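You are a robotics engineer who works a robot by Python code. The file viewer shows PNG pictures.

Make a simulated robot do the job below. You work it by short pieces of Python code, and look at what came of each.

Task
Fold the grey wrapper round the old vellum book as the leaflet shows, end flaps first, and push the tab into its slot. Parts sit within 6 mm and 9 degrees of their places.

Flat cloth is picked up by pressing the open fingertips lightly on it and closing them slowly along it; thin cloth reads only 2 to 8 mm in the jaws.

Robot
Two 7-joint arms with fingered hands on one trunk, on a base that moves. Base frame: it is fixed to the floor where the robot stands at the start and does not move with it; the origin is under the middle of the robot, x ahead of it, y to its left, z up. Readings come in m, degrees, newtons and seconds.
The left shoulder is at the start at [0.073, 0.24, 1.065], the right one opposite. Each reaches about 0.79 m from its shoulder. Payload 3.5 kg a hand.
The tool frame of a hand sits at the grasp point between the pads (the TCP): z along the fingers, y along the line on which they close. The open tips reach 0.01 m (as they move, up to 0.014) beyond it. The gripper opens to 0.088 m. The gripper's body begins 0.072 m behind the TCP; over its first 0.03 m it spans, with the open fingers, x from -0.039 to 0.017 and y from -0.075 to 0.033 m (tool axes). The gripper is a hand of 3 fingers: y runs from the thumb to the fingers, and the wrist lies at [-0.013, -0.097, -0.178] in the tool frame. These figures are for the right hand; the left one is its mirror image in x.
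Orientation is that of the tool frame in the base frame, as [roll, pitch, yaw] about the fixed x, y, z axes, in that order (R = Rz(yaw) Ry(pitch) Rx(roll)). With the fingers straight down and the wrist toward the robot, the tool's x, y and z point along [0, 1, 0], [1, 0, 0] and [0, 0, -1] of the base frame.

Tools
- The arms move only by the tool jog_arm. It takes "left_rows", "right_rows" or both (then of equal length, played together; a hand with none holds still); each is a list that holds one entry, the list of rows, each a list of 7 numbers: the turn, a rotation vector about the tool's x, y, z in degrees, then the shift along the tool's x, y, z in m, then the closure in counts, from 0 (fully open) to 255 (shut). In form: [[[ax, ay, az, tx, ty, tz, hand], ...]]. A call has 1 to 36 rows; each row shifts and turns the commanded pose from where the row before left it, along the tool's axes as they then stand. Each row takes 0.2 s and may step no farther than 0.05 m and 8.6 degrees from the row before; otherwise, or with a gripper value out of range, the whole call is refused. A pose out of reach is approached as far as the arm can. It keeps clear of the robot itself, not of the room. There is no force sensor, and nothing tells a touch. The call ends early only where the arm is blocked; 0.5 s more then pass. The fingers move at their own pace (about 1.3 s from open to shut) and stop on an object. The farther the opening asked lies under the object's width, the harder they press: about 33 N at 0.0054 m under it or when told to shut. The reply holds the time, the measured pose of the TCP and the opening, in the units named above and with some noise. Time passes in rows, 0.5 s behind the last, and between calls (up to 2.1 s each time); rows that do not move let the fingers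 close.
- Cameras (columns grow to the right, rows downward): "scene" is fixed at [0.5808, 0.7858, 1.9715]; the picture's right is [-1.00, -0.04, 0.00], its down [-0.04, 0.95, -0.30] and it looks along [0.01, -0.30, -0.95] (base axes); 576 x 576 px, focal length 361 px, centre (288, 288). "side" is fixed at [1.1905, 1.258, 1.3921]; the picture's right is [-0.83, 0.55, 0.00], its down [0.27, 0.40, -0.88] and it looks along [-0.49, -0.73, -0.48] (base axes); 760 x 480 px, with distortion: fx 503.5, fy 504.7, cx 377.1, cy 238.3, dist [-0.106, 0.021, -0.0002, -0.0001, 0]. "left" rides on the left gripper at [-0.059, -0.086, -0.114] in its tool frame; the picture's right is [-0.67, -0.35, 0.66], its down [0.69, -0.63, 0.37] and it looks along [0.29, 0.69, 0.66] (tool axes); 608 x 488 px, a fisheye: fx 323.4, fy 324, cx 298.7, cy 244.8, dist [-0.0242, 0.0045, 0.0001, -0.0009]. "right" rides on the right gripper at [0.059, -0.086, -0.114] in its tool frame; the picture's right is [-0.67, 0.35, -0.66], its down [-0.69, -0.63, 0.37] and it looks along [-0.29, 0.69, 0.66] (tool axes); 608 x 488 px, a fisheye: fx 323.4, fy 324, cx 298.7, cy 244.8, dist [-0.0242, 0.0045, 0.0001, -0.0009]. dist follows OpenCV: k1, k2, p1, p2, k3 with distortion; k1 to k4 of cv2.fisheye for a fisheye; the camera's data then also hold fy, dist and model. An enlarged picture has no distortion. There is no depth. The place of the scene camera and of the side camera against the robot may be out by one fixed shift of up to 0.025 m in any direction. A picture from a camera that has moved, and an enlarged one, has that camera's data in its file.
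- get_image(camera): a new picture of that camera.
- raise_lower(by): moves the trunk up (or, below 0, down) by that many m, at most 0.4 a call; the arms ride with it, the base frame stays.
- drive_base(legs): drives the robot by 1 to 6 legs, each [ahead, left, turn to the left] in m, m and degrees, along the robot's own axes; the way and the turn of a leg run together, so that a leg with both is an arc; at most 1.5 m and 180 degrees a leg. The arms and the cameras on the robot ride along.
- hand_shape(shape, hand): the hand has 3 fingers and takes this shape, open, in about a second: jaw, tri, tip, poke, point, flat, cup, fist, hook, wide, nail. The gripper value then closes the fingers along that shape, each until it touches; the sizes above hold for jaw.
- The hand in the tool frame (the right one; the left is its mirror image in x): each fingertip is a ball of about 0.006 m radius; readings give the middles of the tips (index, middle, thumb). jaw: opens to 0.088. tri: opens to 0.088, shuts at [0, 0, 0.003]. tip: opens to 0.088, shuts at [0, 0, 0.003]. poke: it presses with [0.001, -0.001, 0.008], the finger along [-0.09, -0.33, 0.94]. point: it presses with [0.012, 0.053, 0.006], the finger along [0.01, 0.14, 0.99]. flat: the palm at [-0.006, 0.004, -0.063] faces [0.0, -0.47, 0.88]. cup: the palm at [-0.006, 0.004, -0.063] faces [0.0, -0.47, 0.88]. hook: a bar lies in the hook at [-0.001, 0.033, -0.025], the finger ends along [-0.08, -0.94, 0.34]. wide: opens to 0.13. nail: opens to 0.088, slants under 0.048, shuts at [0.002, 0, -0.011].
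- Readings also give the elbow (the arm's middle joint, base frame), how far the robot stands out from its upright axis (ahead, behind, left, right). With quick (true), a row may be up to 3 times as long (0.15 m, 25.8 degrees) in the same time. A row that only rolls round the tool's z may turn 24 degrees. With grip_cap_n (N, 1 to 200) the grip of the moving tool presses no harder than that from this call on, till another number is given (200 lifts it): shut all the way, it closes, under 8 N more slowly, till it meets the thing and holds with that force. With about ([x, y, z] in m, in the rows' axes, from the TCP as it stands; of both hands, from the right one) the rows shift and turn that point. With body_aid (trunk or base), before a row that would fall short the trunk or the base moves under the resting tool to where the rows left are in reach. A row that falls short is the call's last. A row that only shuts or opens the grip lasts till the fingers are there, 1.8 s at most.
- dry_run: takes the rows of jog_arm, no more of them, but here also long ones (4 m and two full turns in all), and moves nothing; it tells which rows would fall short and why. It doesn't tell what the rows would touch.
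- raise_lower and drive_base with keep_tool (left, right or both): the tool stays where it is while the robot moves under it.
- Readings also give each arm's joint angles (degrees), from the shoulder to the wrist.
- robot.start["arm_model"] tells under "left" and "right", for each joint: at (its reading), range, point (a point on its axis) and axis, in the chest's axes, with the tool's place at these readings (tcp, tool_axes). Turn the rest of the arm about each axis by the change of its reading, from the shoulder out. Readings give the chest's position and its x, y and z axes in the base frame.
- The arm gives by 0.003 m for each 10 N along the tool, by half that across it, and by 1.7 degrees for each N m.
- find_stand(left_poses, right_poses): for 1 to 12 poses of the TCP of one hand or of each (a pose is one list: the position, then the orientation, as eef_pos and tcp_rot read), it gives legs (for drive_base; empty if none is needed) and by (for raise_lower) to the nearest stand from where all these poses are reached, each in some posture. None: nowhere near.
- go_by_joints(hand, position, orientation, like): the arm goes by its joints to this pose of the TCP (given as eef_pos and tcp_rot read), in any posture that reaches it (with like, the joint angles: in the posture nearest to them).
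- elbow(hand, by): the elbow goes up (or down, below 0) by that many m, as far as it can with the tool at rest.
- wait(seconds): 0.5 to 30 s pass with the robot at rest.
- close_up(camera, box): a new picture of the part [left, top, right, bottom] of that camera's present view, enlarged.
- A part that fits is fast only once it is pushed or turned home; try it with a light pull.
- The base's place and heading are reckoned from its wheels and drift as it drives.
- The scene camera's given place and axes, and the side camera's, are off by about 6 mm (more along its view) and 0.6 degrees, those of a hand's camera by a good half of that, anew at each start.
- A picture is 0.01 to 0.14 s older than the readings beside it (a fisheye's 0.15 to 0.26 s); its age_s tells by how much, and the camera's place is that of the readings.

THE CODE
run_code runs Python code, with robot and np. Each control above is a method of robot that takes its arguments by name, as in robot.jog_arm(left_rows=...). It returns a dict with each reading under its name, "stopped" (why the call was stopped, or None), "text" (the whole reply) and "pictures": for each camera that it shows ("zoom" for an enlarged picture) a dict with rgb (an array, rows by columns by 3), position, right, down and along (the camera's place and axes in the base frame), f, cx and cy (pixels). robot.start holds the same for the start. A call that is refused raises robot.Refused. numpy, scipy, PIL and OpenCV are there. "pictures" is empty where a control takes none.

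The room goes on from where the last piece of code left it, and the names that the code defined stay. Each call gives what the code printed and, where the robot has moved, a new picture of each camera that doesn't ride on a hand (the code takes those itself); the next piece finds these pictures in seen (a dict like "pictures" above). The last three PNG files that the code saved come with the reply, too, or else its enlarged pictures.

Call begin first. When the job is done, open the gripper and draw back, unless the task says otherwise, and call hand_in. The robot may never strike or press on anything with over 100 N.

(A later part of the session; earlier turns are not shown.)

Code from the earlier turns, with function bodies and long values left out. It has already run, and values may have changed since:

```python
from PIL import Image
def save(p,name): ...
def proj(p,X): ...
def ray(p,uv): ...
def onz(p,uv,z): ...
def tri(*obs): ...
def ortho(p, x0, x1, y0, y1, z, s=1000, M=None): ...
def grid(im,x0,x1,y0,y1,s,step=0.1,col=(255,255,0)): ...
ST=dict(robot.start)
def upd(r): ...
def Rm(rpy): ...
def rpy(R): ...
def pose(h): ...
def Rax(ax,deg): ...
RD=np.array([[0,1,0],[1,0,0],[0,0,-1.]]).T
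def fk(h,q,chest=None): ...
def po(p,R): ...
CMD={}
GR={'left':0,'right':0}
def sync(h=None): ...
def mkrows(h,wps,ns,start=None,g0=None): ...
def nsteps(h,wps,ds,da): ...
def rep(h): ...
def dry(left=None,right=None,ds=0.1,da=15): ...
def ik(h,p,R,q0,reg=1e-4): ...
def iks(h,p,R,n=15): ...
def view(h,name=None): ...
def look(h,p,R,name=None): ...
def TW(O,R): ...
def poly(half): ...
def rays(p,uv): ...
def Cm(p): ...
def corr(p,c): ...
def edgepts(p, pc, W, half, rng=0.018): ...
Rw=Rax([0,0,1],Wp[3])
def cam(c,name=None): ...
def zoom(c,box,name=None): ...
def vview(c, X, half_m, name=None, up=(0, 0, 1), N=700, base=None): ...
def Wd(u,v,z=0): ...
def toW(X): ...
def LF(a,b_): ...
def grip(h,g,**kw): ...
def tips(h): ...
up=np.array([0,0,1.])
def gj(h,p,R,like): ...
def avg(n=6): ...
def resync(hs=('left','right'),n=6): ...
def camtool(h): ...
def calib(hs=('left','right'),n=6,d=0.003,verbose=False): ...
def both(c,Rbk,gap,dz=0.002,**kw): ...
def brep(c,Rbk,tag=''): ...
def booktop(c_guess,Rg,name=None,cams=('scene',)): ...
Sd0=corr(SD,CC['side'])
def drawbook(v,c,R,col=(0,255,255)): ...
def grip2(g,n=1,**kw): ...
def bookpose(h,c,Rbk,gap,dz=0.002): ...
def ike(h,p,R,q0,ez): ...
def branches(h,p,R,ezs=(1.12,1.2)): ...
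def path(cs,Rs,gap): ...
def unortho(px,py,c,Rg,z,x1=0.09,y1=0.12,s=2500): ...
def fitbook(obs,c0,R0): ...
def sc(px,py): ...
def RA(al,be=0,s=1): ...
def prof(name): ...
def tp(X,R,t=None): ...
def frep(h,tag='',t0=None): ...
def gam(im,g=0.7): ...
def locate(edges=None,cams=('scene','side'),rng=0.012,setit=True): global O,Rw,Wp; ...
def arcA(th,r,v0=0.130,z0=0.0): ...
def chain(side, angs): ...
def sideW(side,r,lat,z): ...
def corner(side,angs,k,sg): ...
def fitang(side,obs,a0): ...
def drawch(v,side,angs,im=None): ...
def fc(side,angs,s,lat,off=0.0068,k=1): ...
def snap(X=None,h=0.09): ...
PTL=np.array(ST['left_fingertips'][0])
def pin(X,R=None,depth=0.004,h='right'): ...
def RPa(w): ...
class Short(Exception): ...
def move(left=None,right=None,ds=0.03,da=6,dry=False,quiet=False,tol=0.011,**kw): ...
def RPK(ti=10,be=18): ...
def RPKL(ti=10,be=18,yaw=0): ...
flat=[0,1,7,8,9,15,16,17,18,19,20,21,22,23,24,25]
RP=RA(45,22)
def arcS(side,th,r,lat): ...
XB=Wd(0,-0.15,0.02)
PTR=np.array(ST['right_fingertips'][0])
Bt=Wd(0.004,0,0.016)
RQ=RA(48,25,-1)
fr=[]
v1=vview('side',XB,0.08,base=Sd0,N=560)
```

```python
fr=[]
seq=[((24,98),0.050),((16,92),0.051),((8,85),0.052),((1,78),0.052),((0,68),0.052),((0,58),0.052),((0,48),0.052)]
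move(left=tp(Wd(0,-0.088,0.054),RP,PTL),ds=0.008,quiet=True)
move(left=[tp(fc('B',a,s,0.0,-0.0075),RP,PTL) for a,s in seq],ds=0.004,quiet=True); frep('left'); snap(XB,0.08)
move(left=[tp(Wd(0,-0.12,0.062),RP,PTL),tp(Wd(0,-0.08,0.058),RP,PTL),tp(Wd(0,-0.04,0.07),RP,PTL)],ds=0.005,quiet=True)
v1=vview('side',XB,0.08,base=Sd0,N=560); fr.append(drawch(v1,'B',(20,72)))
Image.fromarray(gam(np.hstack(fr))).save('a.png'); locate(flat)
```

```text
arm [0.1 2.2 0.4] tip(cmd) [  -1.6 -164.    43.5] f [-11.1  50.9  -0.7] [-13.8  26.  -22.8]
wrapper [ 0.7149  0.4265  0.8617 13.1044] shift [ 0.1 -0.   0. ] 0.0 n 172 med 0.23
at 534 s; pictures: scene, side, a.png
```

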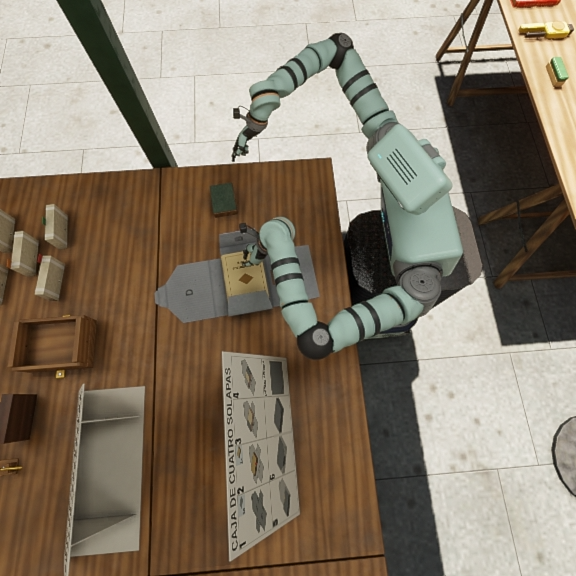

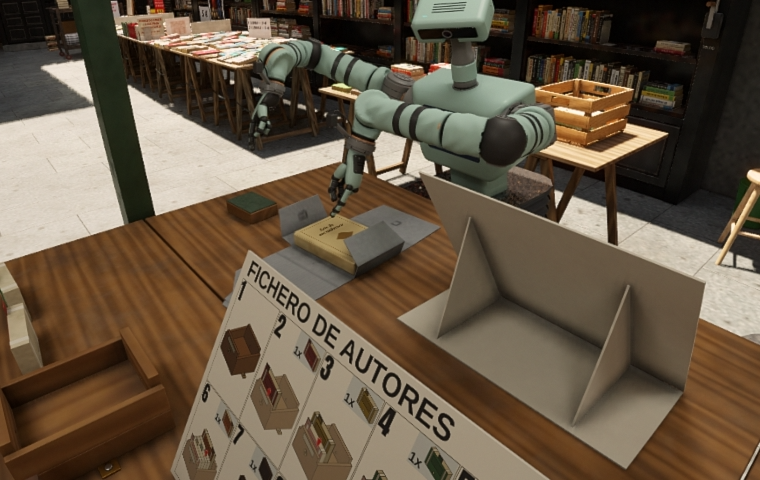

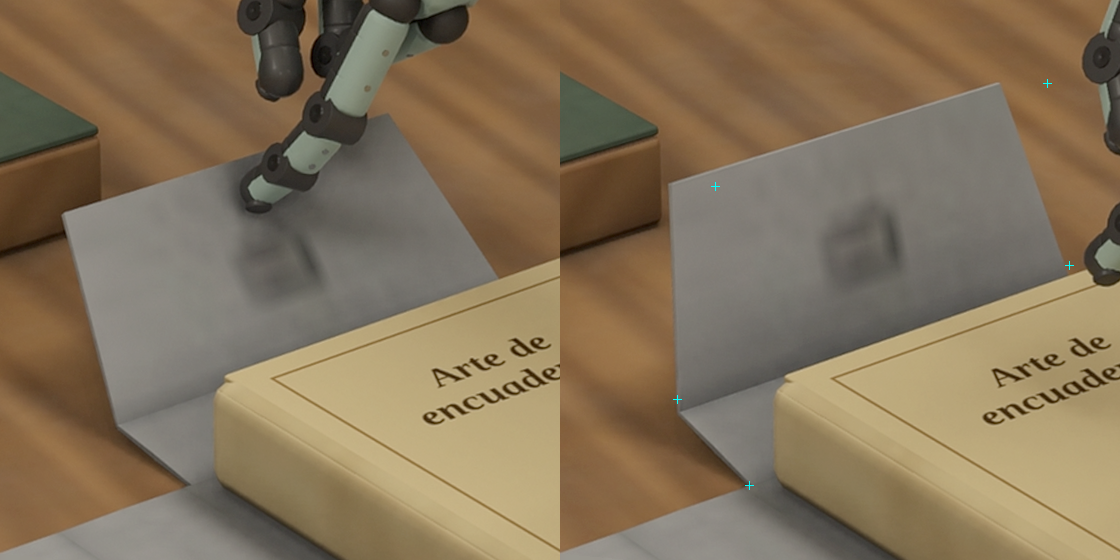

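```python
aB=fitang('B',[(v1,(119,412),1,1),(v1,(110,184),2,1),(v1,(439,85),2,-1)],(12,60))
move(left=[tp(Wd(0,0.0,0.10),RP,PTL),tp(Wd(0,0.080,0.10),RP,PTL),tp(Wd(0,0.080,0.075),RP,PTL)],ds=0.02,quiet=True)
move(left=[tp(Wd(0,0.076,0.06),RP,PTL),tp(Wd(0,0.066,0.043),RP,PTL),tp(Wd(0,0.065,0.0365),RP,PTL)],ds=0.003,quiet=True); frep('left')
RQ=RA(44,25,-1)
move(right=[tp(Wd(0,-0.195,0.09),RQ,PTR)]); move(right=[tp(Wd(0,-0.192,0.012),RQ,PTR)],ds=0.012); calib(('right',),n=4)
fr=[]
move(right=[tp(Wd(0,-0.17,0.0062),RQ,PTR),tp(Wd(0,-0.141,0.0058),RQ,PTR)],ds=0.003,quiet=True); frep('right'); snap(XB,0.08)
move(right=[tp(Wd(0,-0.130,0.0058),RQ,PTR)],ds=0.002,quiet=True); frep('right'); snap(XB,0.08)
move(right=[tp(fc('B',(x,0),0.029,0,k=0),RQ,PTR) for x in (34,42,50)],ds=0.002,quiet=True); frep('right'); snap(XB,0.08)
Image.fromarray(gam(np.hstack(fr))).save('a.png')
```

```text
B [11.9 61.6] res 1.1 [[0.0985, -0.0008], [0.1332, 0.0065], [0.1508, 0.066]]
 arm [-2.5  5.3  3.5] tip(cmd) [ 0.9 62.9 36.5] f [-13.1  51.    1.3] [-13.8  26.  -22.8]
right pos [0.7245 0.2653 0.979 ] err mm [-0.4 -2.1 -1.1] rot err [-0.2  0.3  0.2] open 0.0804 q [113.6, 62.6, -84.1, 110.1, -116.0, 79.9, -45.3] elb [0.5508, -0.0803, 1.1757]
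right pos [0.723  0.269  0.9001] err mm [-1.2 -1.3 -2. ] rot err [-0.1  0.2  0.4] open 0.0804 q [105.0, 59.4, -87.1, 111.9, -125.4, 73.3, -37.0] elb [0.568, -0.0778, 1.136]
right mean [ 0.65 -0.7  -0.86 -0.17  0.22  0.32  1.64 -2.2  -0.51 -0.12  0.12  0.31] sd [0.68 0.17 0.72 0.05 0.04 0.1  0.92 0.59 0.7  0.03 0.04 0.04]
 arm [-0.7  1.7  0.9] tip(cmd) [  -0.1 -141.8    6.1] f [11.9 53.2 -0.5] [ 14.4  26.  -23.4]
 arm [0.1 0.8 1.2] tip(cmd) [  -0.1 -130.8    6.1] f [11.9 53.2 -0.5] [ 15.1  25.8 -22.4]
 arm [-1.3  0.2  0.5] tip(cmd) [  -0.7 -123.2   17.1] f [11.3 53.2 -0.5] [ 14.1  25.9 -22.8]
at 554 s; pictures: scene, side, a.png
```

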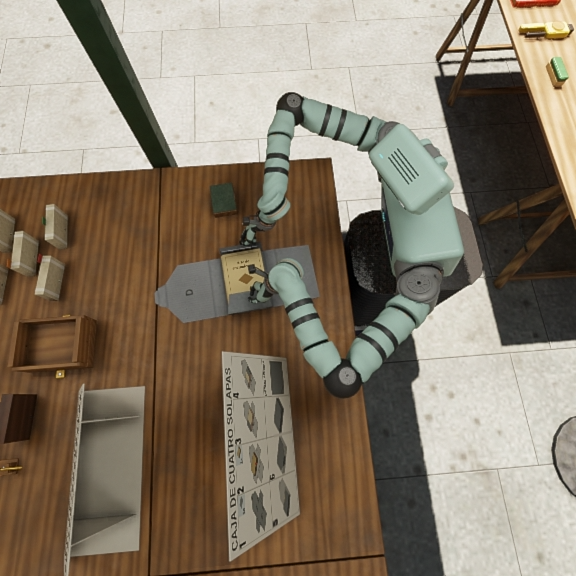

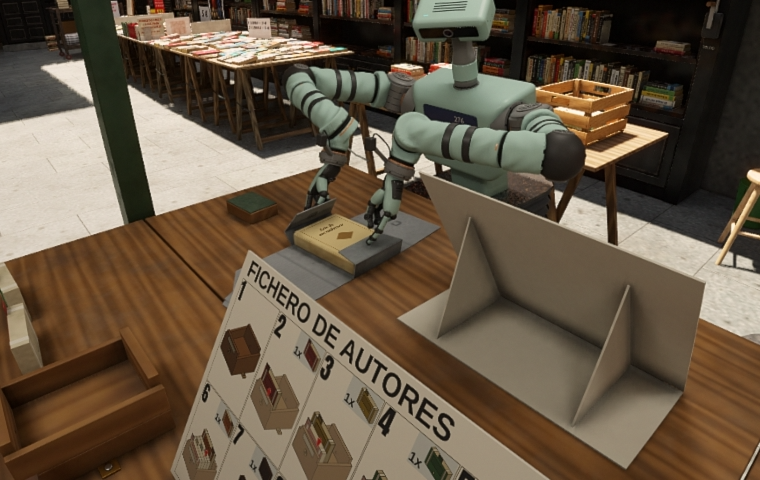

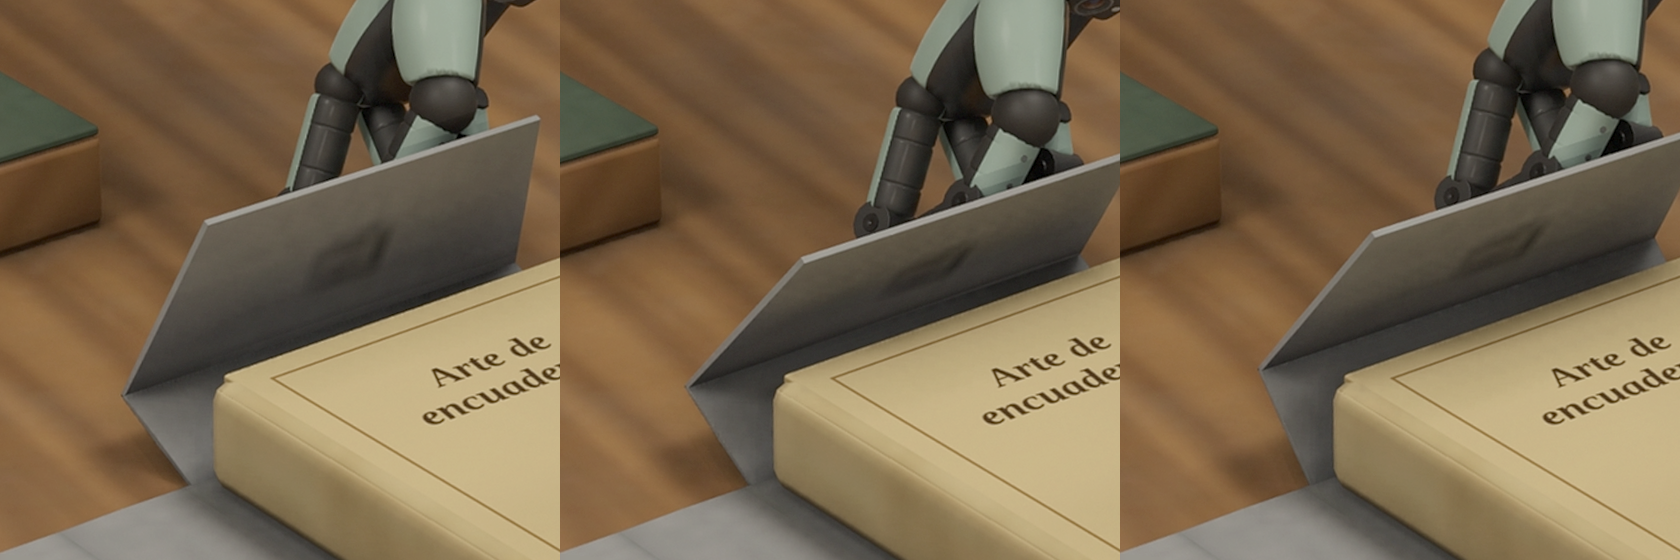

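```python
def RQa(w): return RA(44+(w-50)/43*8,25,-1)
fr=[]; XB2=Wd(0,-0.09,0.03)
move(right=[tp(fc('B',(x,0),0.028,0,k=0),RQa(x),PTR) for x in (58,66,74,82,88,93)],ds=0.003,quiet=True); frep('right')
RQ=RA(52,25,-1)
move(right=tp(Wd(0,-0.1015,0.0265),RQ,PTR),ds=0.001,quiet=True); frep('right'); snap(XB2,0.09)
move(right=[tp(Wd(0,-v,z),RQ,PTR) for v,z in((0.1035,0.034),(0.101,0.040),(0.096,0.0435),(0.088,0.044),(0.078,0.043),(0.070,0.0415),(0.069,0.0395))],ds=0.002,quiet=True); frep('right'); upd(robot.wait(seconds=2)); snap(XB2,0.09)
move(right=[tp(Wd(0,-0.075,0.06),RQ,PTR),tp(Wd(0,-0.10,0.10),RQ,PTR),tp(Wd(-0.03,-0.17,0.13),RQ,PTR)],ds=0.008,quiet=True)
v1=vview('side',XB2,0.09,base=Sd0,N=560); fr.append(drawch(v1,'B',(69,74)))
Image.fromarray(gam(np.hstack(fr))).save('a.png'); locate(flat)
Bt=Wd(0.004,0,0.016); booktop(Bt,Rw,'b.png',('scene','right'))
```

```text
arm [ 0.5  1.4 -0.2] tip(cmd) [  -2.4 -103.6   27.5] f [ 9.7 51.9 -0.1] [ 14.1  25.9 -22.8]
 arm [ 0.7 -0.1 -0.8] tip(cmd) [  -0.4 -102.1   26.8] f [11.7 52.8 -0.4] [ 14.1  25.9 -22.8]
 arm [ 0.5 -0.7  1.9] tip(cmd) [  1.3 -69.   40.5] f [13.5 52.5  0.1] [ 14.1  25.9 -22.8]
wrapper [ 0.715   0.4266  0.8617 13.0881] shift [0.1 0.1 0. ] -0.02 n 169 med 0.19
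at 570 s; pictures: scene, side, a.png, b.png
```

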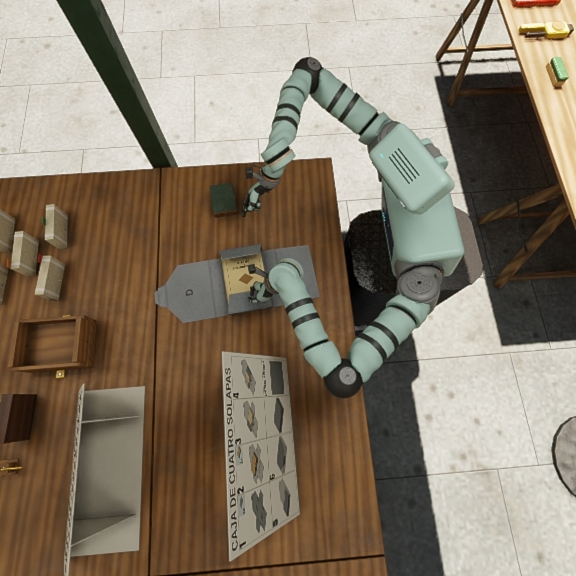

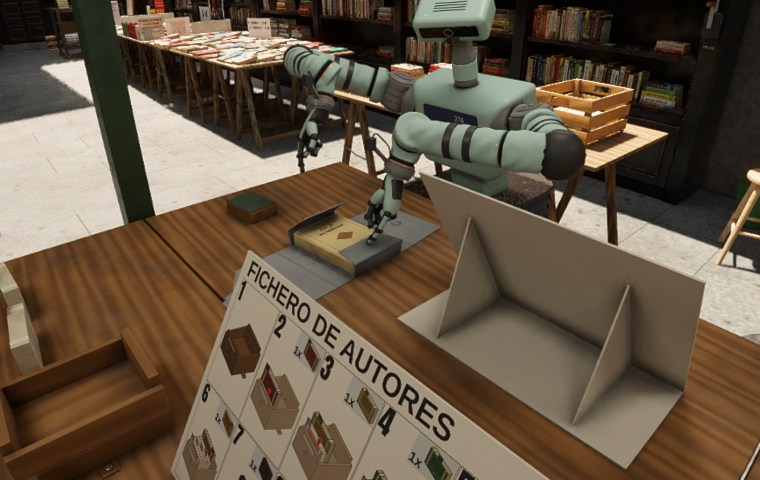

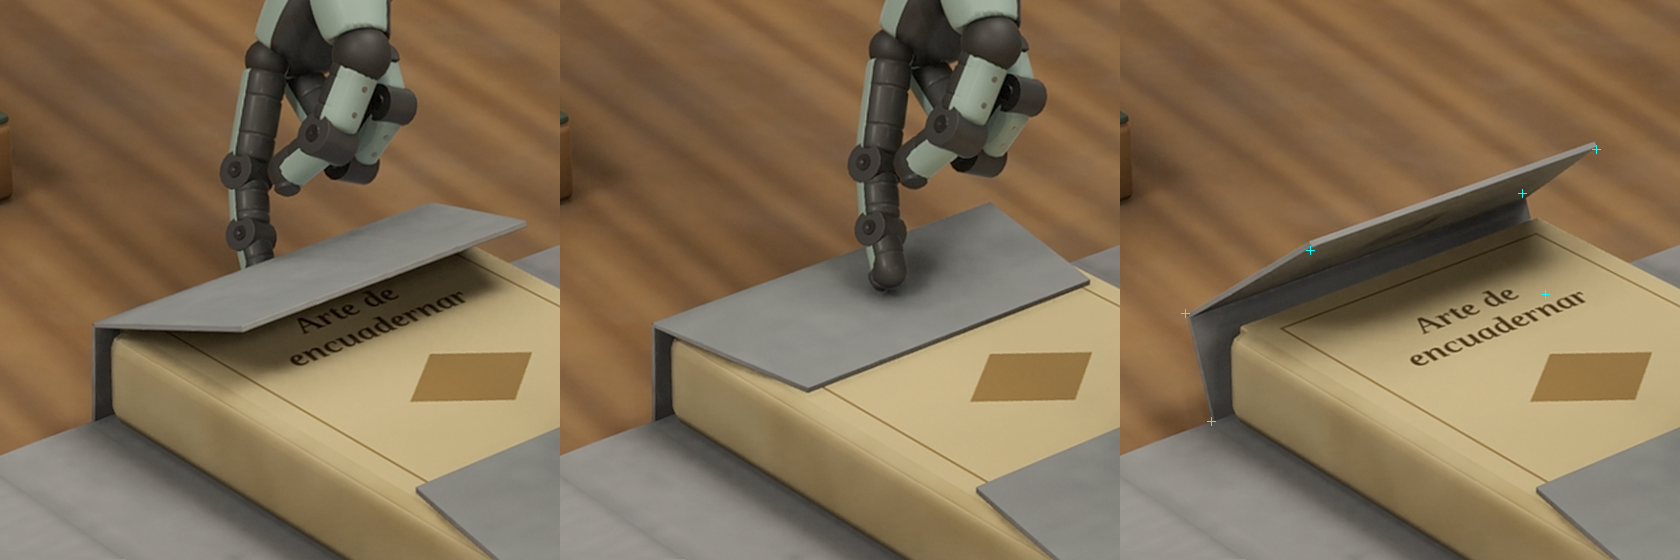

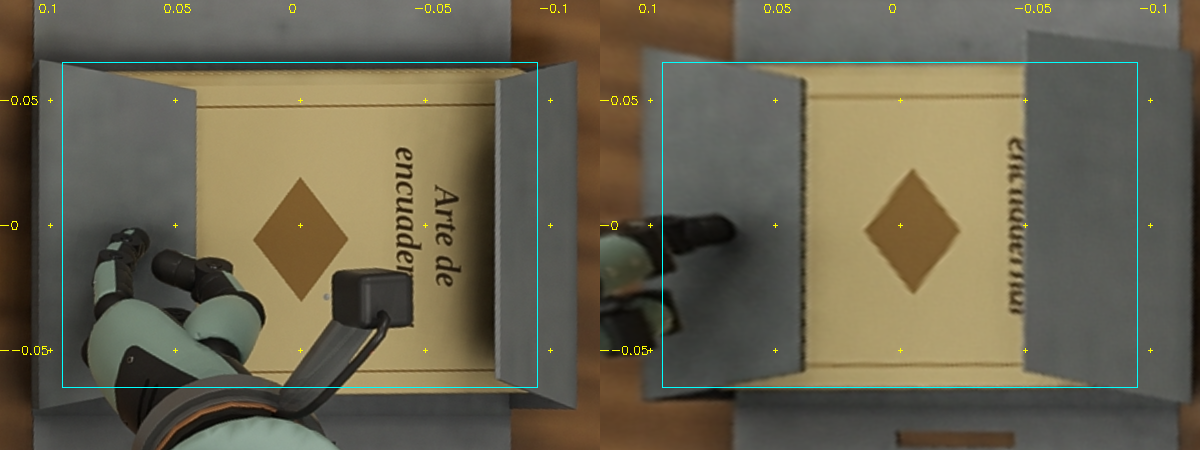

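```python
aB=fitang('B',[(v1,(69,317),1,1),(v1,(189,243),2,1),(v1,(476,143),2,-1)],(70,70))
NTH=np.array([0.0005,-0.0291,-0.0112])
def RC(be=5,yaw=0,ti=0): return Rw@Rax([0,0,1],yaw)@Rax([1,0,0],ti)@Rax([0,1,0],-be)@RD
for X in (Wd(-0.235,-0.03,0.005),Wd(-0.19,-0.03,0.09)):
    p,R=tp(X,RC(),NTH); branches('right',p,R); print('wrist',p+R@[-0.013,-0.097,-0.178])
print(ST['chest position'])
move(right=(Wd(-0.1,-0.25,0.2),None))
```

```text
B [71.6 69.2] res 1.2 [[0.0985, -0.0008], [0.1097, 0.0329], [0.0616, 0.072]]
   [112, 24, -91, 130, 91, -118, 167] e0 m5 el[0.59, 0.1, 1.12] | [112, 24, -91, 130, -168, 118, -93] e0 m-4 el[0.59, 0.1, 1.12]
   [129, 22, -103, 130, 87, -97, 167] e0 m5 el[0.56, 0.13, 1.2] | [129, 22, -103, 130, -152, 97, -72] e0 m12 el[0.56, 0.13, 1.2]
wrist [0.41586612 0.31238362 1.0269029 ]
   [108, 31, -72, 124, 103, -127, 152] e0 m20 el[0.59, 0.07, 1.12] | [108, 31, -72, 124, -168, 127, -118] e0 m-4 el[0.59, 0.07, 1.12]
   [124, 34, -87, 125, 98, -105, 148] e0 m19 el[0.57, 0.07, 1.2] | [124, 34, -87, 125, -147, 105, -97] e0 m17 el[0.57, 0.07, 1.2]
wrist [0.45969715 0.32257384 1.1119029 ]
[0.2078, 0.2694, 1.0691]
right pos [0.6763 0.1611 1.0627] err mm [2.1 0.7 1. ] rot err [-0.1 -0.2 -0.3] open 0.0 q [111.0, 88.6, -71.4, 120.6, -99.0, 82.3, -62.8] elb [0.4618, -0.1852, 1.1817]
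at 572 s; pictures: scene, side
```

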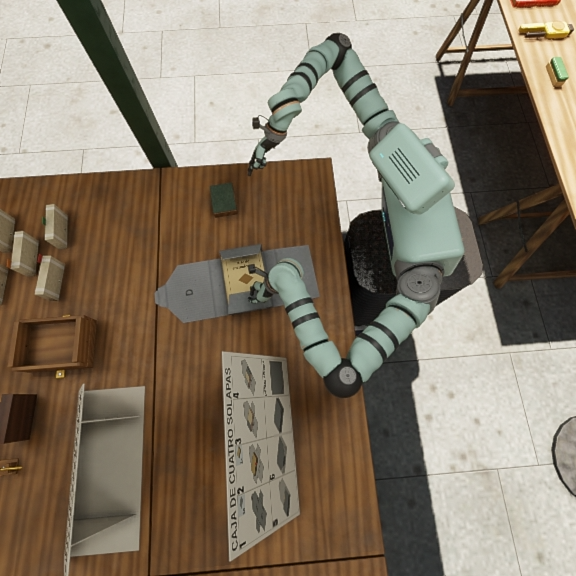

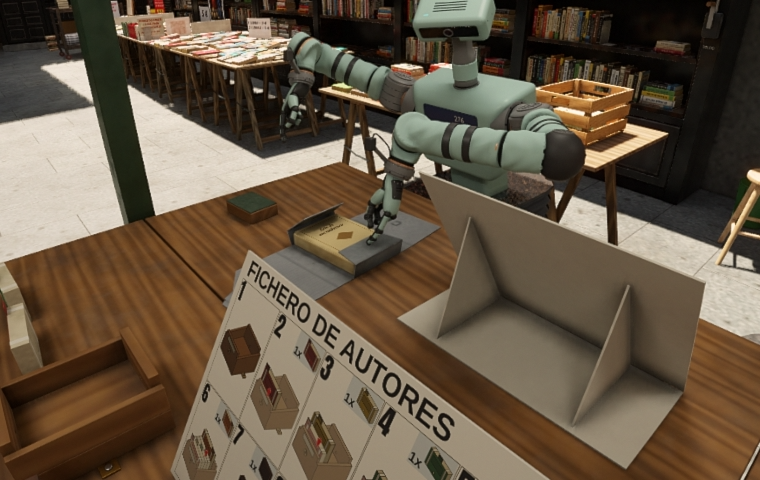

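```python
for yaw in (0,15,25):
  for v in (-0.03,-0.06):
    print(yaw,v)
    for X in (Wd(-0.235,v,0.005),Wd(-0.19,v,0.09)):
        p,R=tp(X,RC(5,yaw),NTH); branches('right',p,R,ezs=(1.2,))
```

```text
0 -0.03
   [129, 22, -103, 130, 87, -97, 167] e0 m5 el[0.56, 0.13, 1.2] | [129, 22, -103, 130, -152, 97, -72] e0 m12 el[0.56, 0.13, 1.2]
   [124, 34, -87, 125, 98, -105, 148] e0 m19 el[0.57, 0.07, 1.2] | [124, 34, -87, 125, -147, 105, -97] e0 m17 el[0.57, 0.07, 1.2]
0 -0.06
   [127, 27, -105, 135, 84, -97, 167] e0 m5 el[0.57, 0.11, 1.2] | [127, 27, -105, 135, -155, 97, -72] e0 m9 el[0.57, 0.11, 1.2]
   [123, 39, -88, 129, 97, -104, 147] e0 m15 el[0.57, 0.04, 1.2] | [123, 39, -88, 129, -148, 104, -98] e0 m15 el[0.57, 0.04, 1.2]
15 -0.03
   [128, 26, -105, 133, 74, -86, 152] e0 m11 el[0.57, 0.11, 1.2] | [128, 26, -105, 133, -157, 86, -78] e0 m7 el[0.57, 0.11, 1.2]
   [123, 38, -88, 127, 88, -90, 130] e0 m17 el[0.57, 0.05, 1.2] | [123, 38, -88, 127, -145, 90, -103] e0 m17 el[0.57, 0.05, 1.2]
15 -0.06
   [126, 32, -107, 138, 70, -86, 152] e0 m6 el[0.57, 0.08, 1.2] | [126, 32, -107, 138, -160, 86, -79] e0 m4 el[0.57, 0.08, 1.2]
   [122, 44, -88, 131, 86, -89, 128] e0 m13 el[0.57, 0.02, 1.2] | [122, 44, -88, 131, -146, 89, -104] e0 m13 el[0.57, 0.02, 1.2]
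25 -0.03
   [127, 29, -106, 134, 65, -78, 142] e0 m10 el[0.57, 0.1, 1.2] | [127, 29, -106, 134, -159, 78, -82] e0 m5 el[0.57, 0.1, 1.2]
   [123, 41, -89, 128, 82, -80, 117] e0 m16 el[0.57, 0.04, 1.2] | [123, 41, -89, 128, -143, 80, -108] e0 m16 el[0.57, 0.04, 1.2]
25 -0.06
   [126, 35, -108, 138, 62, -78, 141] e0 m6 el[0.57, 0.07, 1.2] | [126, 35, -108, 138, -162, 78, -83] e0 m2 el[0.57, 0.07, 1.2]
   [122, 47, -89, 132, 81, -78, 115] e0 m12 el[0.57, 0.0, 1.2] | [122, 47, -89, 132, -143, 78, -109] e0 m12 el[0.57, 0.0, 1.2]
at 572 s; pictures: none, as the robot has not moved
```

```python
move(left=[tp(Wd(0,0.070,0.06),RP,PTL),tp(Wd(0,0.075,0.092),RP,PTL),tp(Wd(0.01,0.0,0.092),RP,PTL),tp(Wd(0.015,-0.008,0.045),RP,PTL)],ds=0.01)
move(left=tp(Wd(0.015,-0.008,0.0345),RP,PTL),ds=0.002,quiet=True); frep('left')
upd(robot.hand_shape(shape='nail',hand='right')); grip('right',125); upd(robot.wait(seconds=1.5)); print(ST['right_fingertips'])
RC5=RC(5); latC=-0.02
move(right=tp(Wd(-0.19,-0.12,0.14),RC5,NTH))
upd(robot.elbow(hand='right',by=0.03))
move(right=tp(Wd(-0.237,latC,0.06),RC5,NTH)); 
move(right=tp(Wd(-0.237,latC,0.016),RC5,NTH),ds=0.012); calib(('right',),n=6)
locate(flat)
vview('right',Wd(-0.23,latC,0.005),0.05,'a.png');
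```

```text
left pos [0.7153 0.3829 0.9358] err mm [-0.1  2.7 -0.3] rot err [-0.  0.  0.] open 0.0806 q [99.4, 54.1, -71.4, 109.2, -133.4, 95.2, -35.2] elb [0.4874, 0.6778, 1.1096]
 arm [0.4 3.2 2.8] tip(cmd) [ 15.3 -11.5  36.7] f [-13.4  48.4   0.7] [-13.8  26.  -22.8]
[[0.0002, 0.0289, -0.0099], [-0.0072, -0.0034, -0.0391], [0.0016, -0.0298, -0.0113]]
right pos [0.5857 0.276  0.9926] err mm [-0.7  3.  -0.4] rot err [ 0.  -0.  -0.4] open 0.0451 q [133.4, 55.5, -90.3, 135.7, -134.7, 93.9, -100.7] elb [0.535, -0.0264, 1.2493]
right pos [0.5173 0.3648 0.9129] err mm [-0.6  5.1 -0.1] rot err [-0.2 -0.5 -0.4] open 0.0451 q [137.3, 25.2, -97.7, 129.8, -139.9, 94.5, -75.1] elb [0.5374, 0.1306, 1.249]
right pos [0.5175 0.3628 0.8671] err mm [-0.4  3.1 -1.9] rot err [-0.2 -0.5 -0.4] open 0.0451 q [133.3, 20.1, -103.1, 129.3, -147.0, 94.4, -69.2] elb [0.544, 0.1493, 1.2212]
right mean [ 0.34  2.79 -1.   -0.21 -0.41 -0.39  0.22  2.71 -0.72 -0.07 -0.52 -0.26] sd [0.47 0.39 0.3  0.01 0.05 0.   0.7  1.15 1.06 0.06 0.06 0.04]
wrapper [ 0.7151  0.4268  0.8617 13.1126] shift [0.1 0.2 0. ] 0.02 n 142 med 0.18
at 594 s; pictures: scene, side, a.png
```

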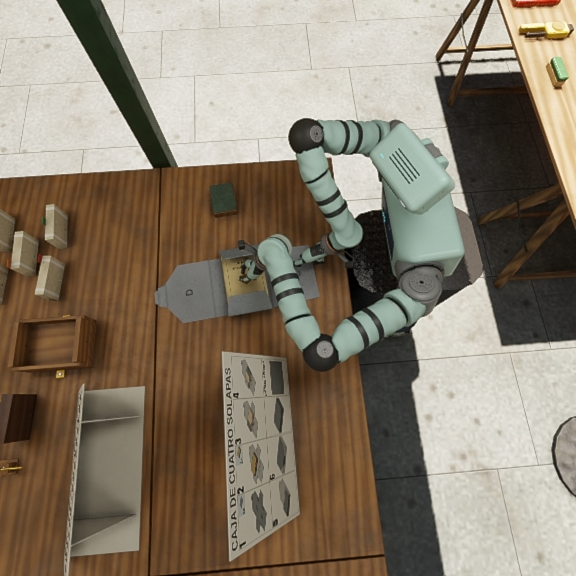

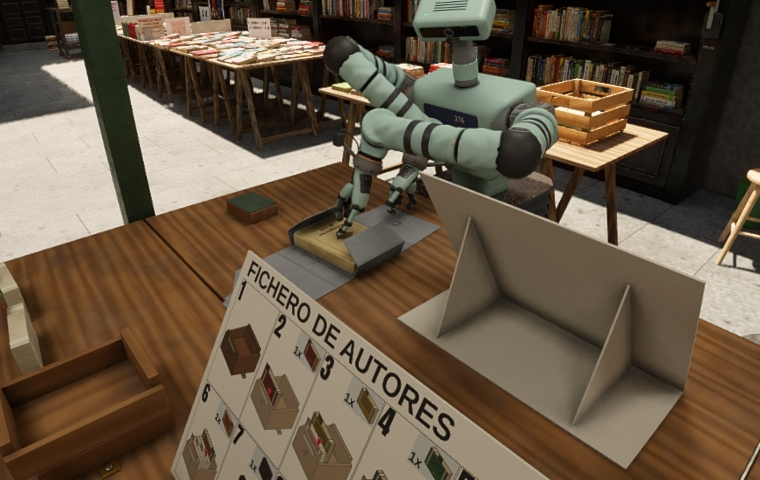

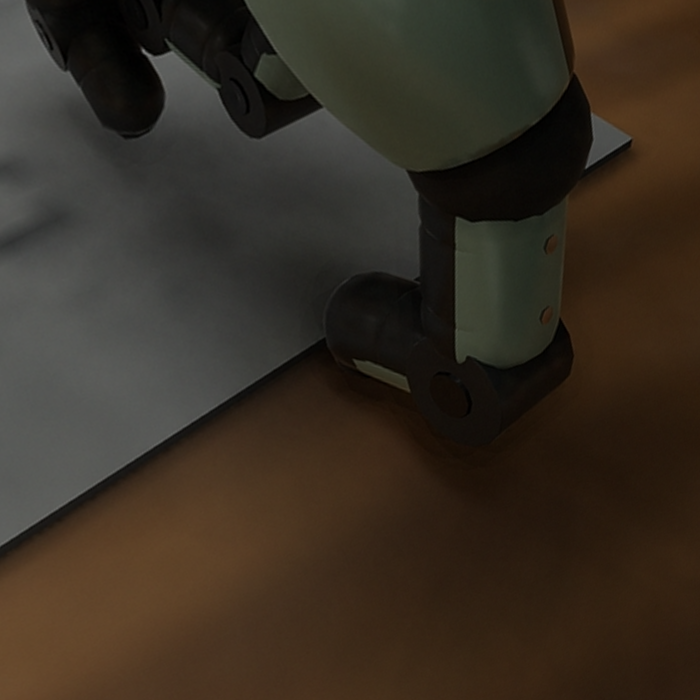

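```python
def trep(h,tag='',k=2):
    p,R=pose(h); f=np.array(ST[h+'_fingertips'])
    print(tag,'arm',((p-CMD[h][0])@Rw*1000).round(1),'tip(cmd)',(toW(CMD[h][0]+CMD[h][1]@f[k])*1000).round(1),'f',(f[k]*1000).round(1))
move(left=(CMD['left'][0]-up*0.001,None),quiet=True); frep('left')
RC5=RC(6)
for z in (0.008,0.006,0.005,0.004):
    move(right=tp(Wd(-0.235,latC,z),RC5,NTH),ds=0.003,quiet=True); trep('right',z)
for u in (-0.228,-0.2255,-0.223):
    move(right=tp(Wd(u,latC,0.004),RC5,NTH),ds=0.0015,quiet=True); trep('right',u)
fr=[]; fr.append(vview('right',Wd(-0.226,latC,0.005),0.04,N=560)['rgb'])
move(right=[tp(Wd(-0.2235,latC,0.0065),RC5,NTH),tp(Wd(-0.224,latC,0.009),RC5,NTH),tp(arcS('C',5,0.1118,latC),RC5,NTH)],ds=0.001,quiet=True); trep('right'); frep('left')
fr.append(vview('right',Wd(-0.226,latC,0.005),0.04,N=560)['rgb']); snap(Wd(-0.17,0.03,0.01),0.1)
Image.fromarray(gam(np.hstack(fr),0.6)).save('a.png')
```

```text
arm [0.5 2.3 5.6] tip(cmd) [14.3 -8.2 33.6] f [-11.8  52.1  -0.6] [-13.8  26.  -22.8]
0.008 arm [0.2 1.2 1. ] tip(cmd) [-235.7  -18.9    8. ] f [  1.6 -29.8 -11.3]
0.006 arm [-1.3 -1.3  1.2] tip(cmd) [-235.7  -18.9    6. ] f [  1.6 -29.8 -11.3]
0.005 arm [ 1.3 -1.2  0.7] tip(cmd) [-235.7  -18.9    5. ] f [  1.6 -29.8 -11.3]
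0.004 arm [ 1.  -1.   1.2] tip(cmd) [-235.7  -18.9    4. ] f [  1.6 -29.8 -11.3]
-0.228 arm [-0.9  1.   1.6] tip(cmd) [-229.7  -20.4    3.6] f [  0.1 -30.8 -11. ]
-0.2255 arm [-1.8  1.3  1.4] tip(cmd) [-224.6  -19.6    3.7] f [  0.9 -28.2 -10.8]
-0.223 arm [-1.9  0.4  0.8] tip(cmd) [-224.7  -19.9    3.4] f [  0.6 -30.9 -10.8]
 arm [-1.4  0.3  1.1] tip(cmd) [-224.   -20.7   16.9] f [ -0.2 -28.6 -12.1]
 arm [1.  0.9 6.4] tip(cmd) [15.5 -8.7 31.7] f [-12.2  53.3   1.3] [-13.8  26.  -22.8]
at 603 s; pictures: scene, side, a.png
```

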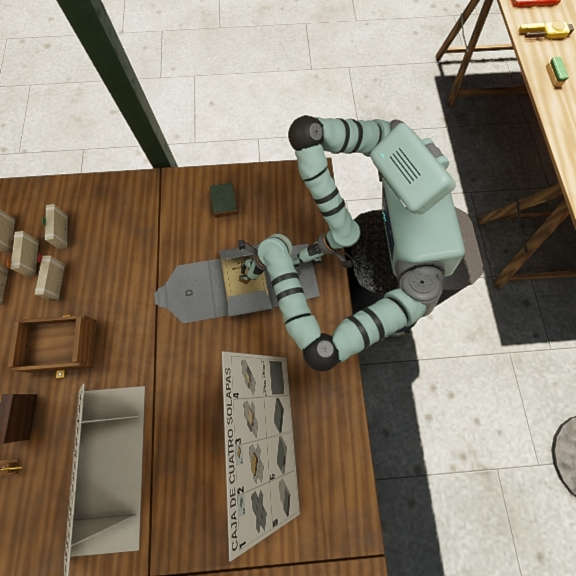

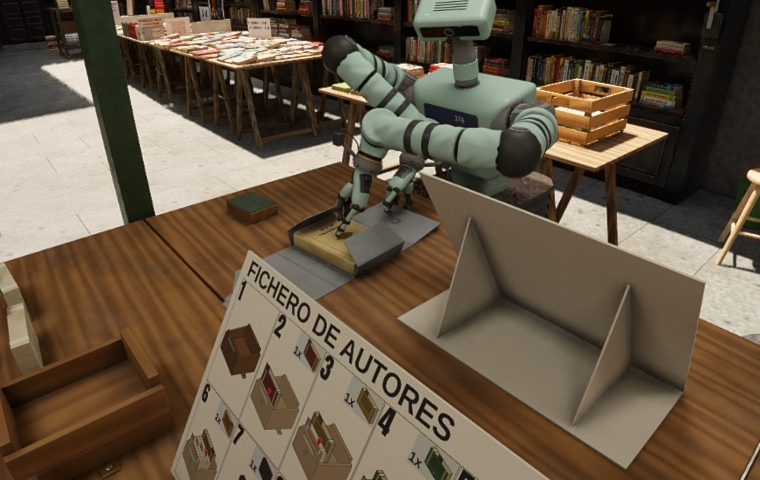

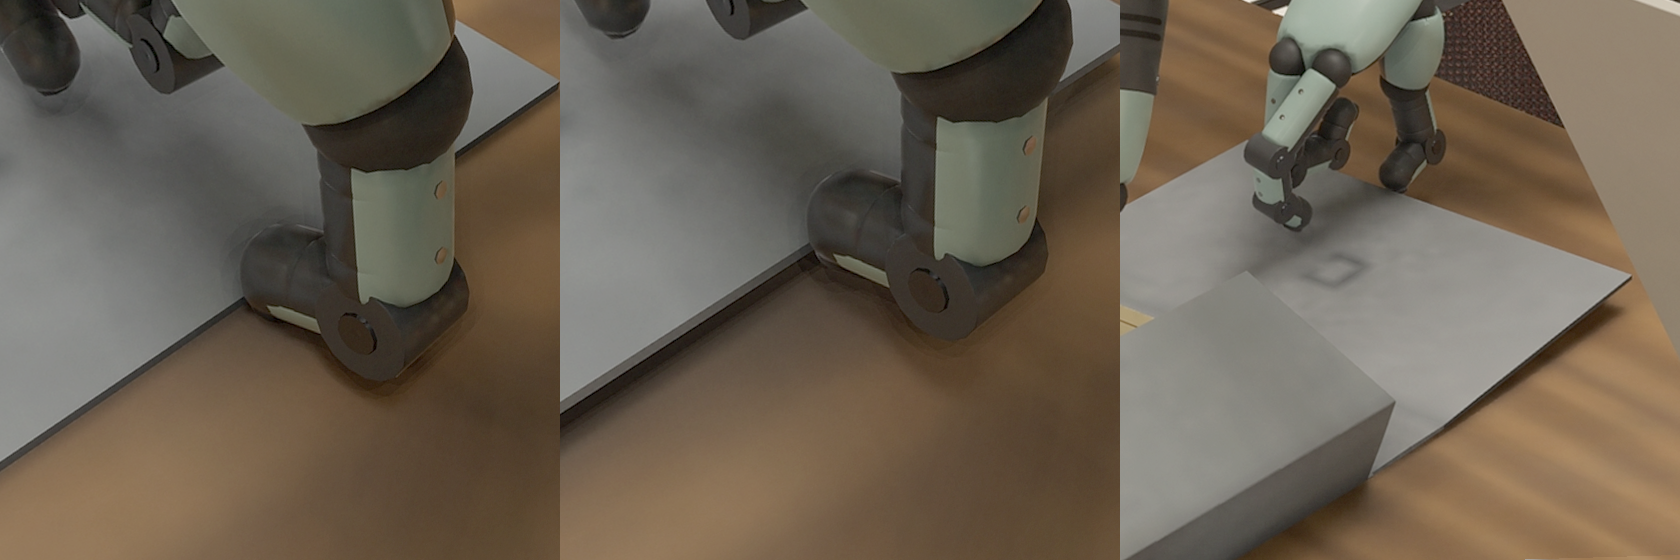

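```python
move(right=[tp(arcS('C',t,0.112,latC),RC5,NTH) for t in range(7,39,2)],ds=0.005,quiet=True); trep('right'); rep('right')
vview('side',Wd(-0.1,0.0,0.1),0.17,'a.png',base=Sd0); vview('scene',Wd(-0.1,0.0,0.1),0.17,'b.png',up=Rw[:,0]);
```

```text
arm [-4.3  0.3  0.1] tip(cmd) [-202.   -20.7   74.6] f [ -0.2 -28.6 -12.1]
right pos [0.5476 0.367  0.9273] err mm [-4.3 -0.7  0.1] rot err [0.2 0.1 0.2] open 0.0447 q [137.6, 29.4, -99.5, 126.5, -138.2, 89.1, -79.6] elb [0.54, 0.1094, 1.2509]
at 607 s; pictures: scene, side, a.png, b.png
```

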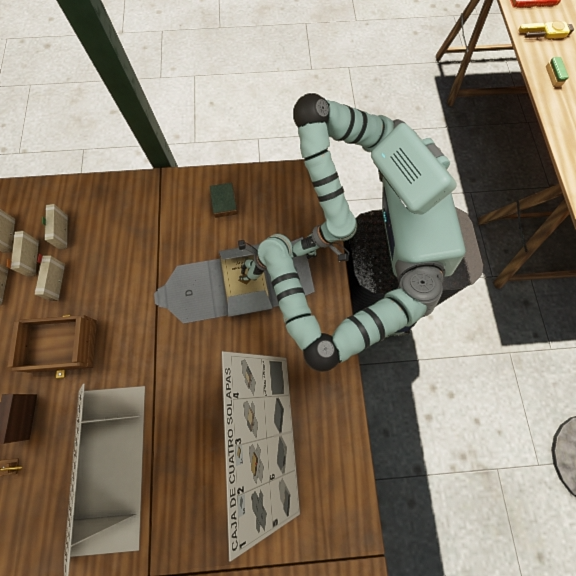

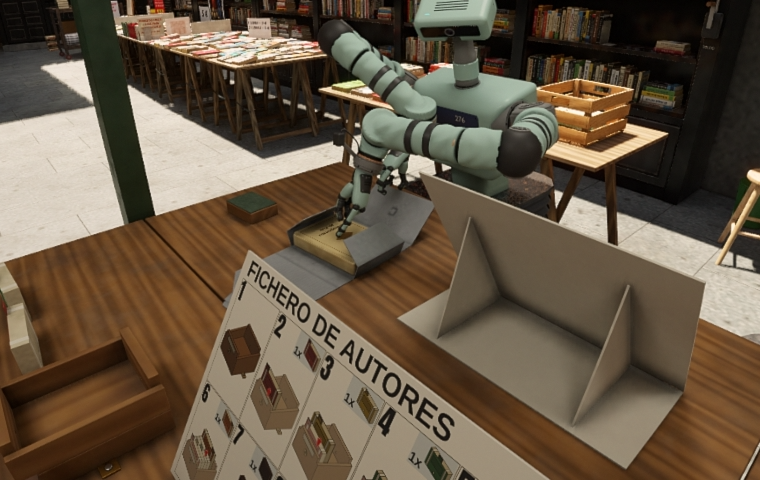

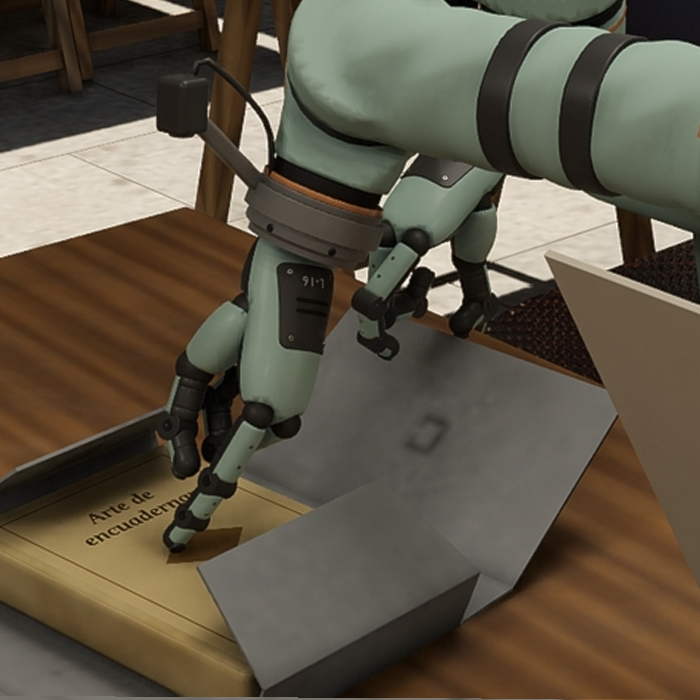

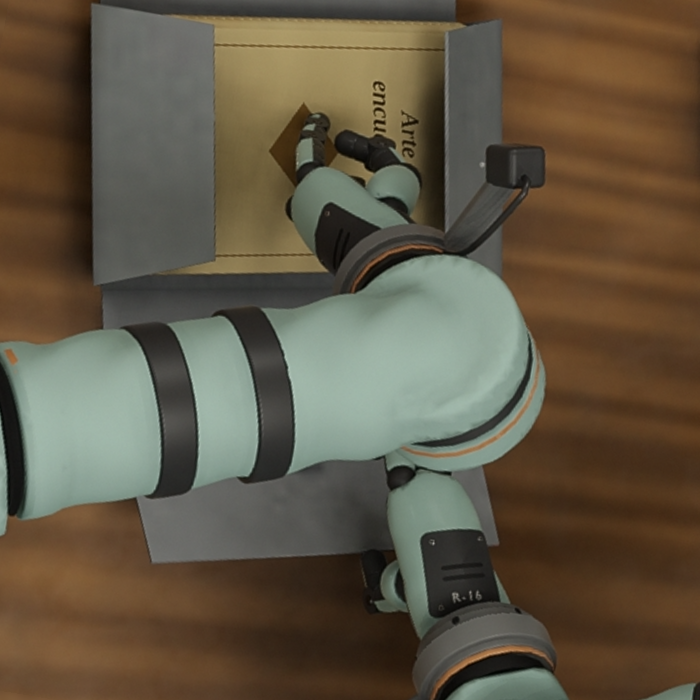

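```python
move(right=[tp(arcS('C',t,0.1125,latC),RC5,NTH) for t in range(39,56,2)],ds=0.005,quiet=True); trep('right')
move(right=[tp(arcS('C',52,0.130,latC),RC5,NTH),tp(Wd(-0.215,-0.05,0.125),RC5,NTH)],ds=0.006,quiet=True)
move(right=tp(Wd(-0.18,-0.2,0.14),RC5,NTH))
locate([7,8,9,15,16,17])
XC=Wd(-0.12,0.0,0.03)
v1=vview('side',XC,0.14,base=Sd0); Image.fromarray(drawch(v1,'C',(0,28))).save('a.png')
v2=vview('right',XC,0.16); Image.fromarray(drawch(v2,'C',(0,28))).save('b.png')
```

```text
arm [-1.8  0.1  1.1] tip(cmd) [-177.6  -20.1   97.9] f [  0.4 -29.2 -10.8]
right pos [0.6158 0.1972 0.9914] err mm [ 1.2 -0.3 -2.2] rot err [0.1 0.  0.3] open 0.0454 q [139.4, 73.7, -105.4, 141.2, -133.4, 78.1, -104.6] elb [0.4843, -0.1131, 1.2575]
wrapper [ 0.7162  0.4275  0.8617 13.2354] shift [1.3 0.4 0. ] 0.12 n 80 med 0.12
at 613 s; pictures: scene, side, a.png, b.png
```

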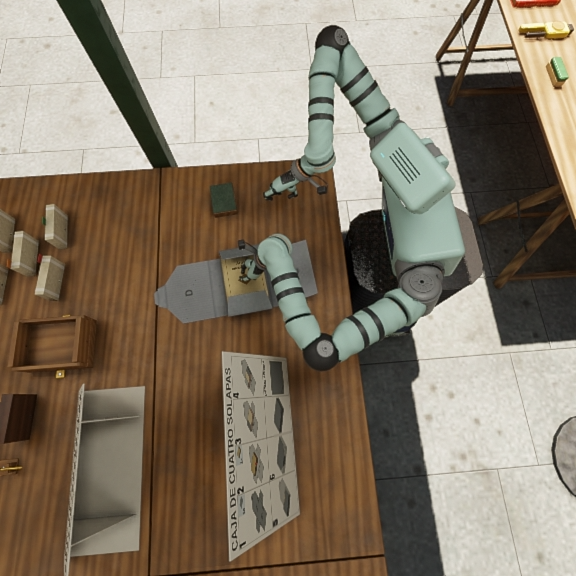

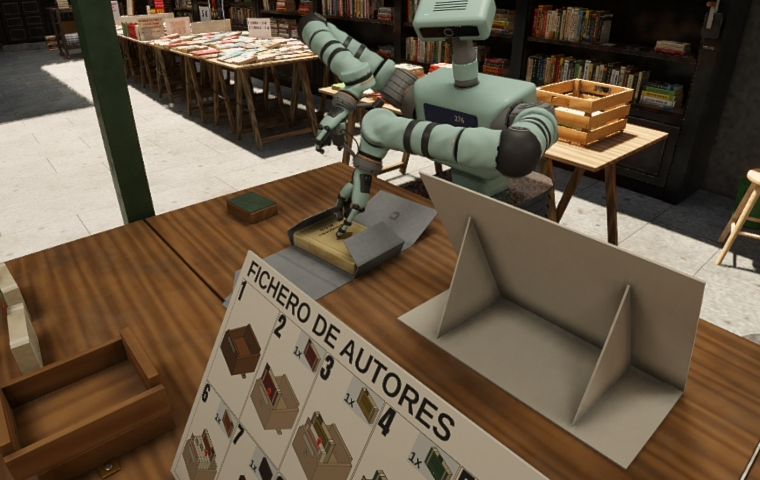

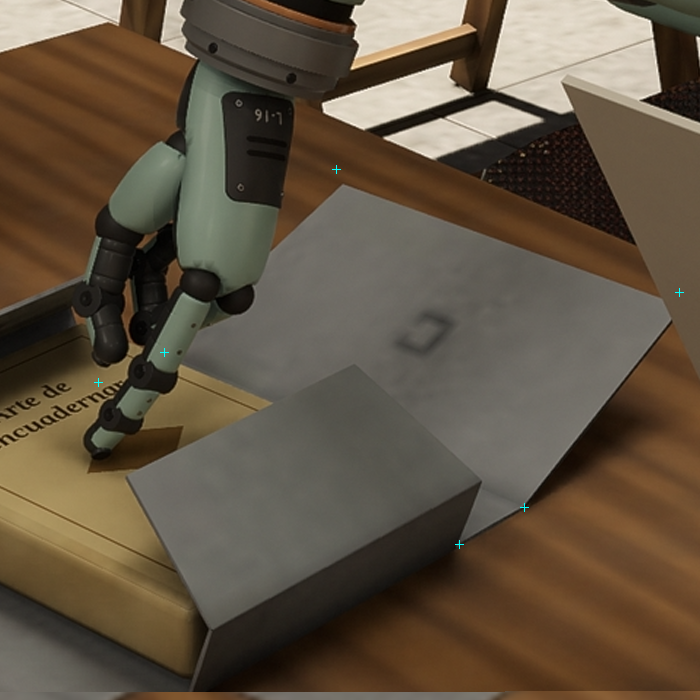

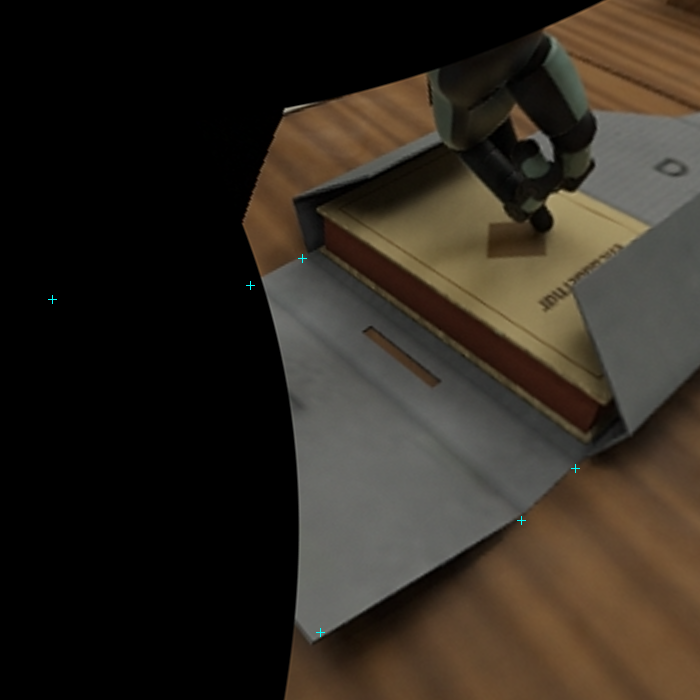

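```python
aC=fitang('C',[(v1,(343,184),2,-1),(v1,(526,506),1,1)],(0,23))
move(left=[tp(Wd(0.015,-0.005,0.05),RP,PTL),tp(Wd(0.015,0.0,0.10),RP,PTL)],ds=0.01,quiet=True)
move(left=tp(Wd(0.04,0.15,0.16),RP,PTL))
GR['right']=0; upd(robot.hand_shape(shape='point',hand='right')); upd(robot.wait(seconds=1)); print(ST['right_fingertips'])
RS=RA(78,25,-1)
for X in (Wd(-0.155,-0.12,0.007),Wd(-0.1,-0.088,0.08),Wd(-0.03,-0.08,0.045)): branches('right',*tp(X,RS,PTR),ezs=(1.14,1.22))
move(right=tp(Wd(-0.14,-0.14,0.10),RS,PTR))
```

```text
C [ 0.9 22.2] res 0.6 [[0.073, -0.0008], [0.111, -0.0002], [0.2168, 0.0449]]
left pos [0.7056 0.5398 1.0505] err mm [ 0.8 -0.8 -0.6] rot err [-0.1  0.1 -0. ] open 0.0001 q [104.4, 79.5, -65.6, 105.8, -116.0, 99.3, -63.5] elb [0.3917, 0.7569, 1.161]
[[0.0111, 0.0533, -0.0001], [-0.0081, -0.0063, -0.0476], [0.0148, 0.0267, -0.0225]]
   [103, 76, -100, 142, 59, -29, -167] e0 m2 el[0.52, -0.15, 1.14] | [103, 76, -100, 142, -136, 29, -2] e0 m2 el[0.52, -0.15, 1.14]
   [130, 67, -132, 141, 8, -17, -117] e0 m3 el[0.53, -0.1, 1.22] | [130, 67, -132, 141, 180, 17, 55] e0 m-16 el[0.53, -0.1, 1.22]
   [103, 70, -80, 130, 94, -41, 175] e0 m-3 el[0.54, -0.13, 1.14] | [103, 70, -80, 130, -107, 41, -26] e0 m14 el[0.54, -0.13, 1.14]
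   [128, 68, -111, 130, 90, -20, 173] e0 m-1 el[0.52, -0.1, 1.22] | [128, 68, -111, 130, -100, 20, -17] e0 m14 el[0.52, -0.1, 1.22]
   [106, 61, -92, 114, 101, -31, 158] e0 m14 el[0.56, -0.09, 1.14] | [106, 61, -92, 114, -95, 31, -38] e0 m30 el[0.56, -0.09, 1.14]
   [128, 56, -120, 113, 126, -9, 131] e0 m27 el[0.55, -0.04, 1.22] | [128, 56, -120, 113, -59, 9, -53] e0 m27 el[0.55, -0.04, 1.22]
right pos [0.5779 0.2618 1.0053] err mm [ 0.2 -0.3  1.8] rot err [0.1 0.5 0.5] open 0.0 q [112.7, 87.0, -88.4, 139.6, -89.1, 36.2, -38.8] elb [0.4754, -0.1782, 1.1707]
at 625 s; pictures: scene, side
```

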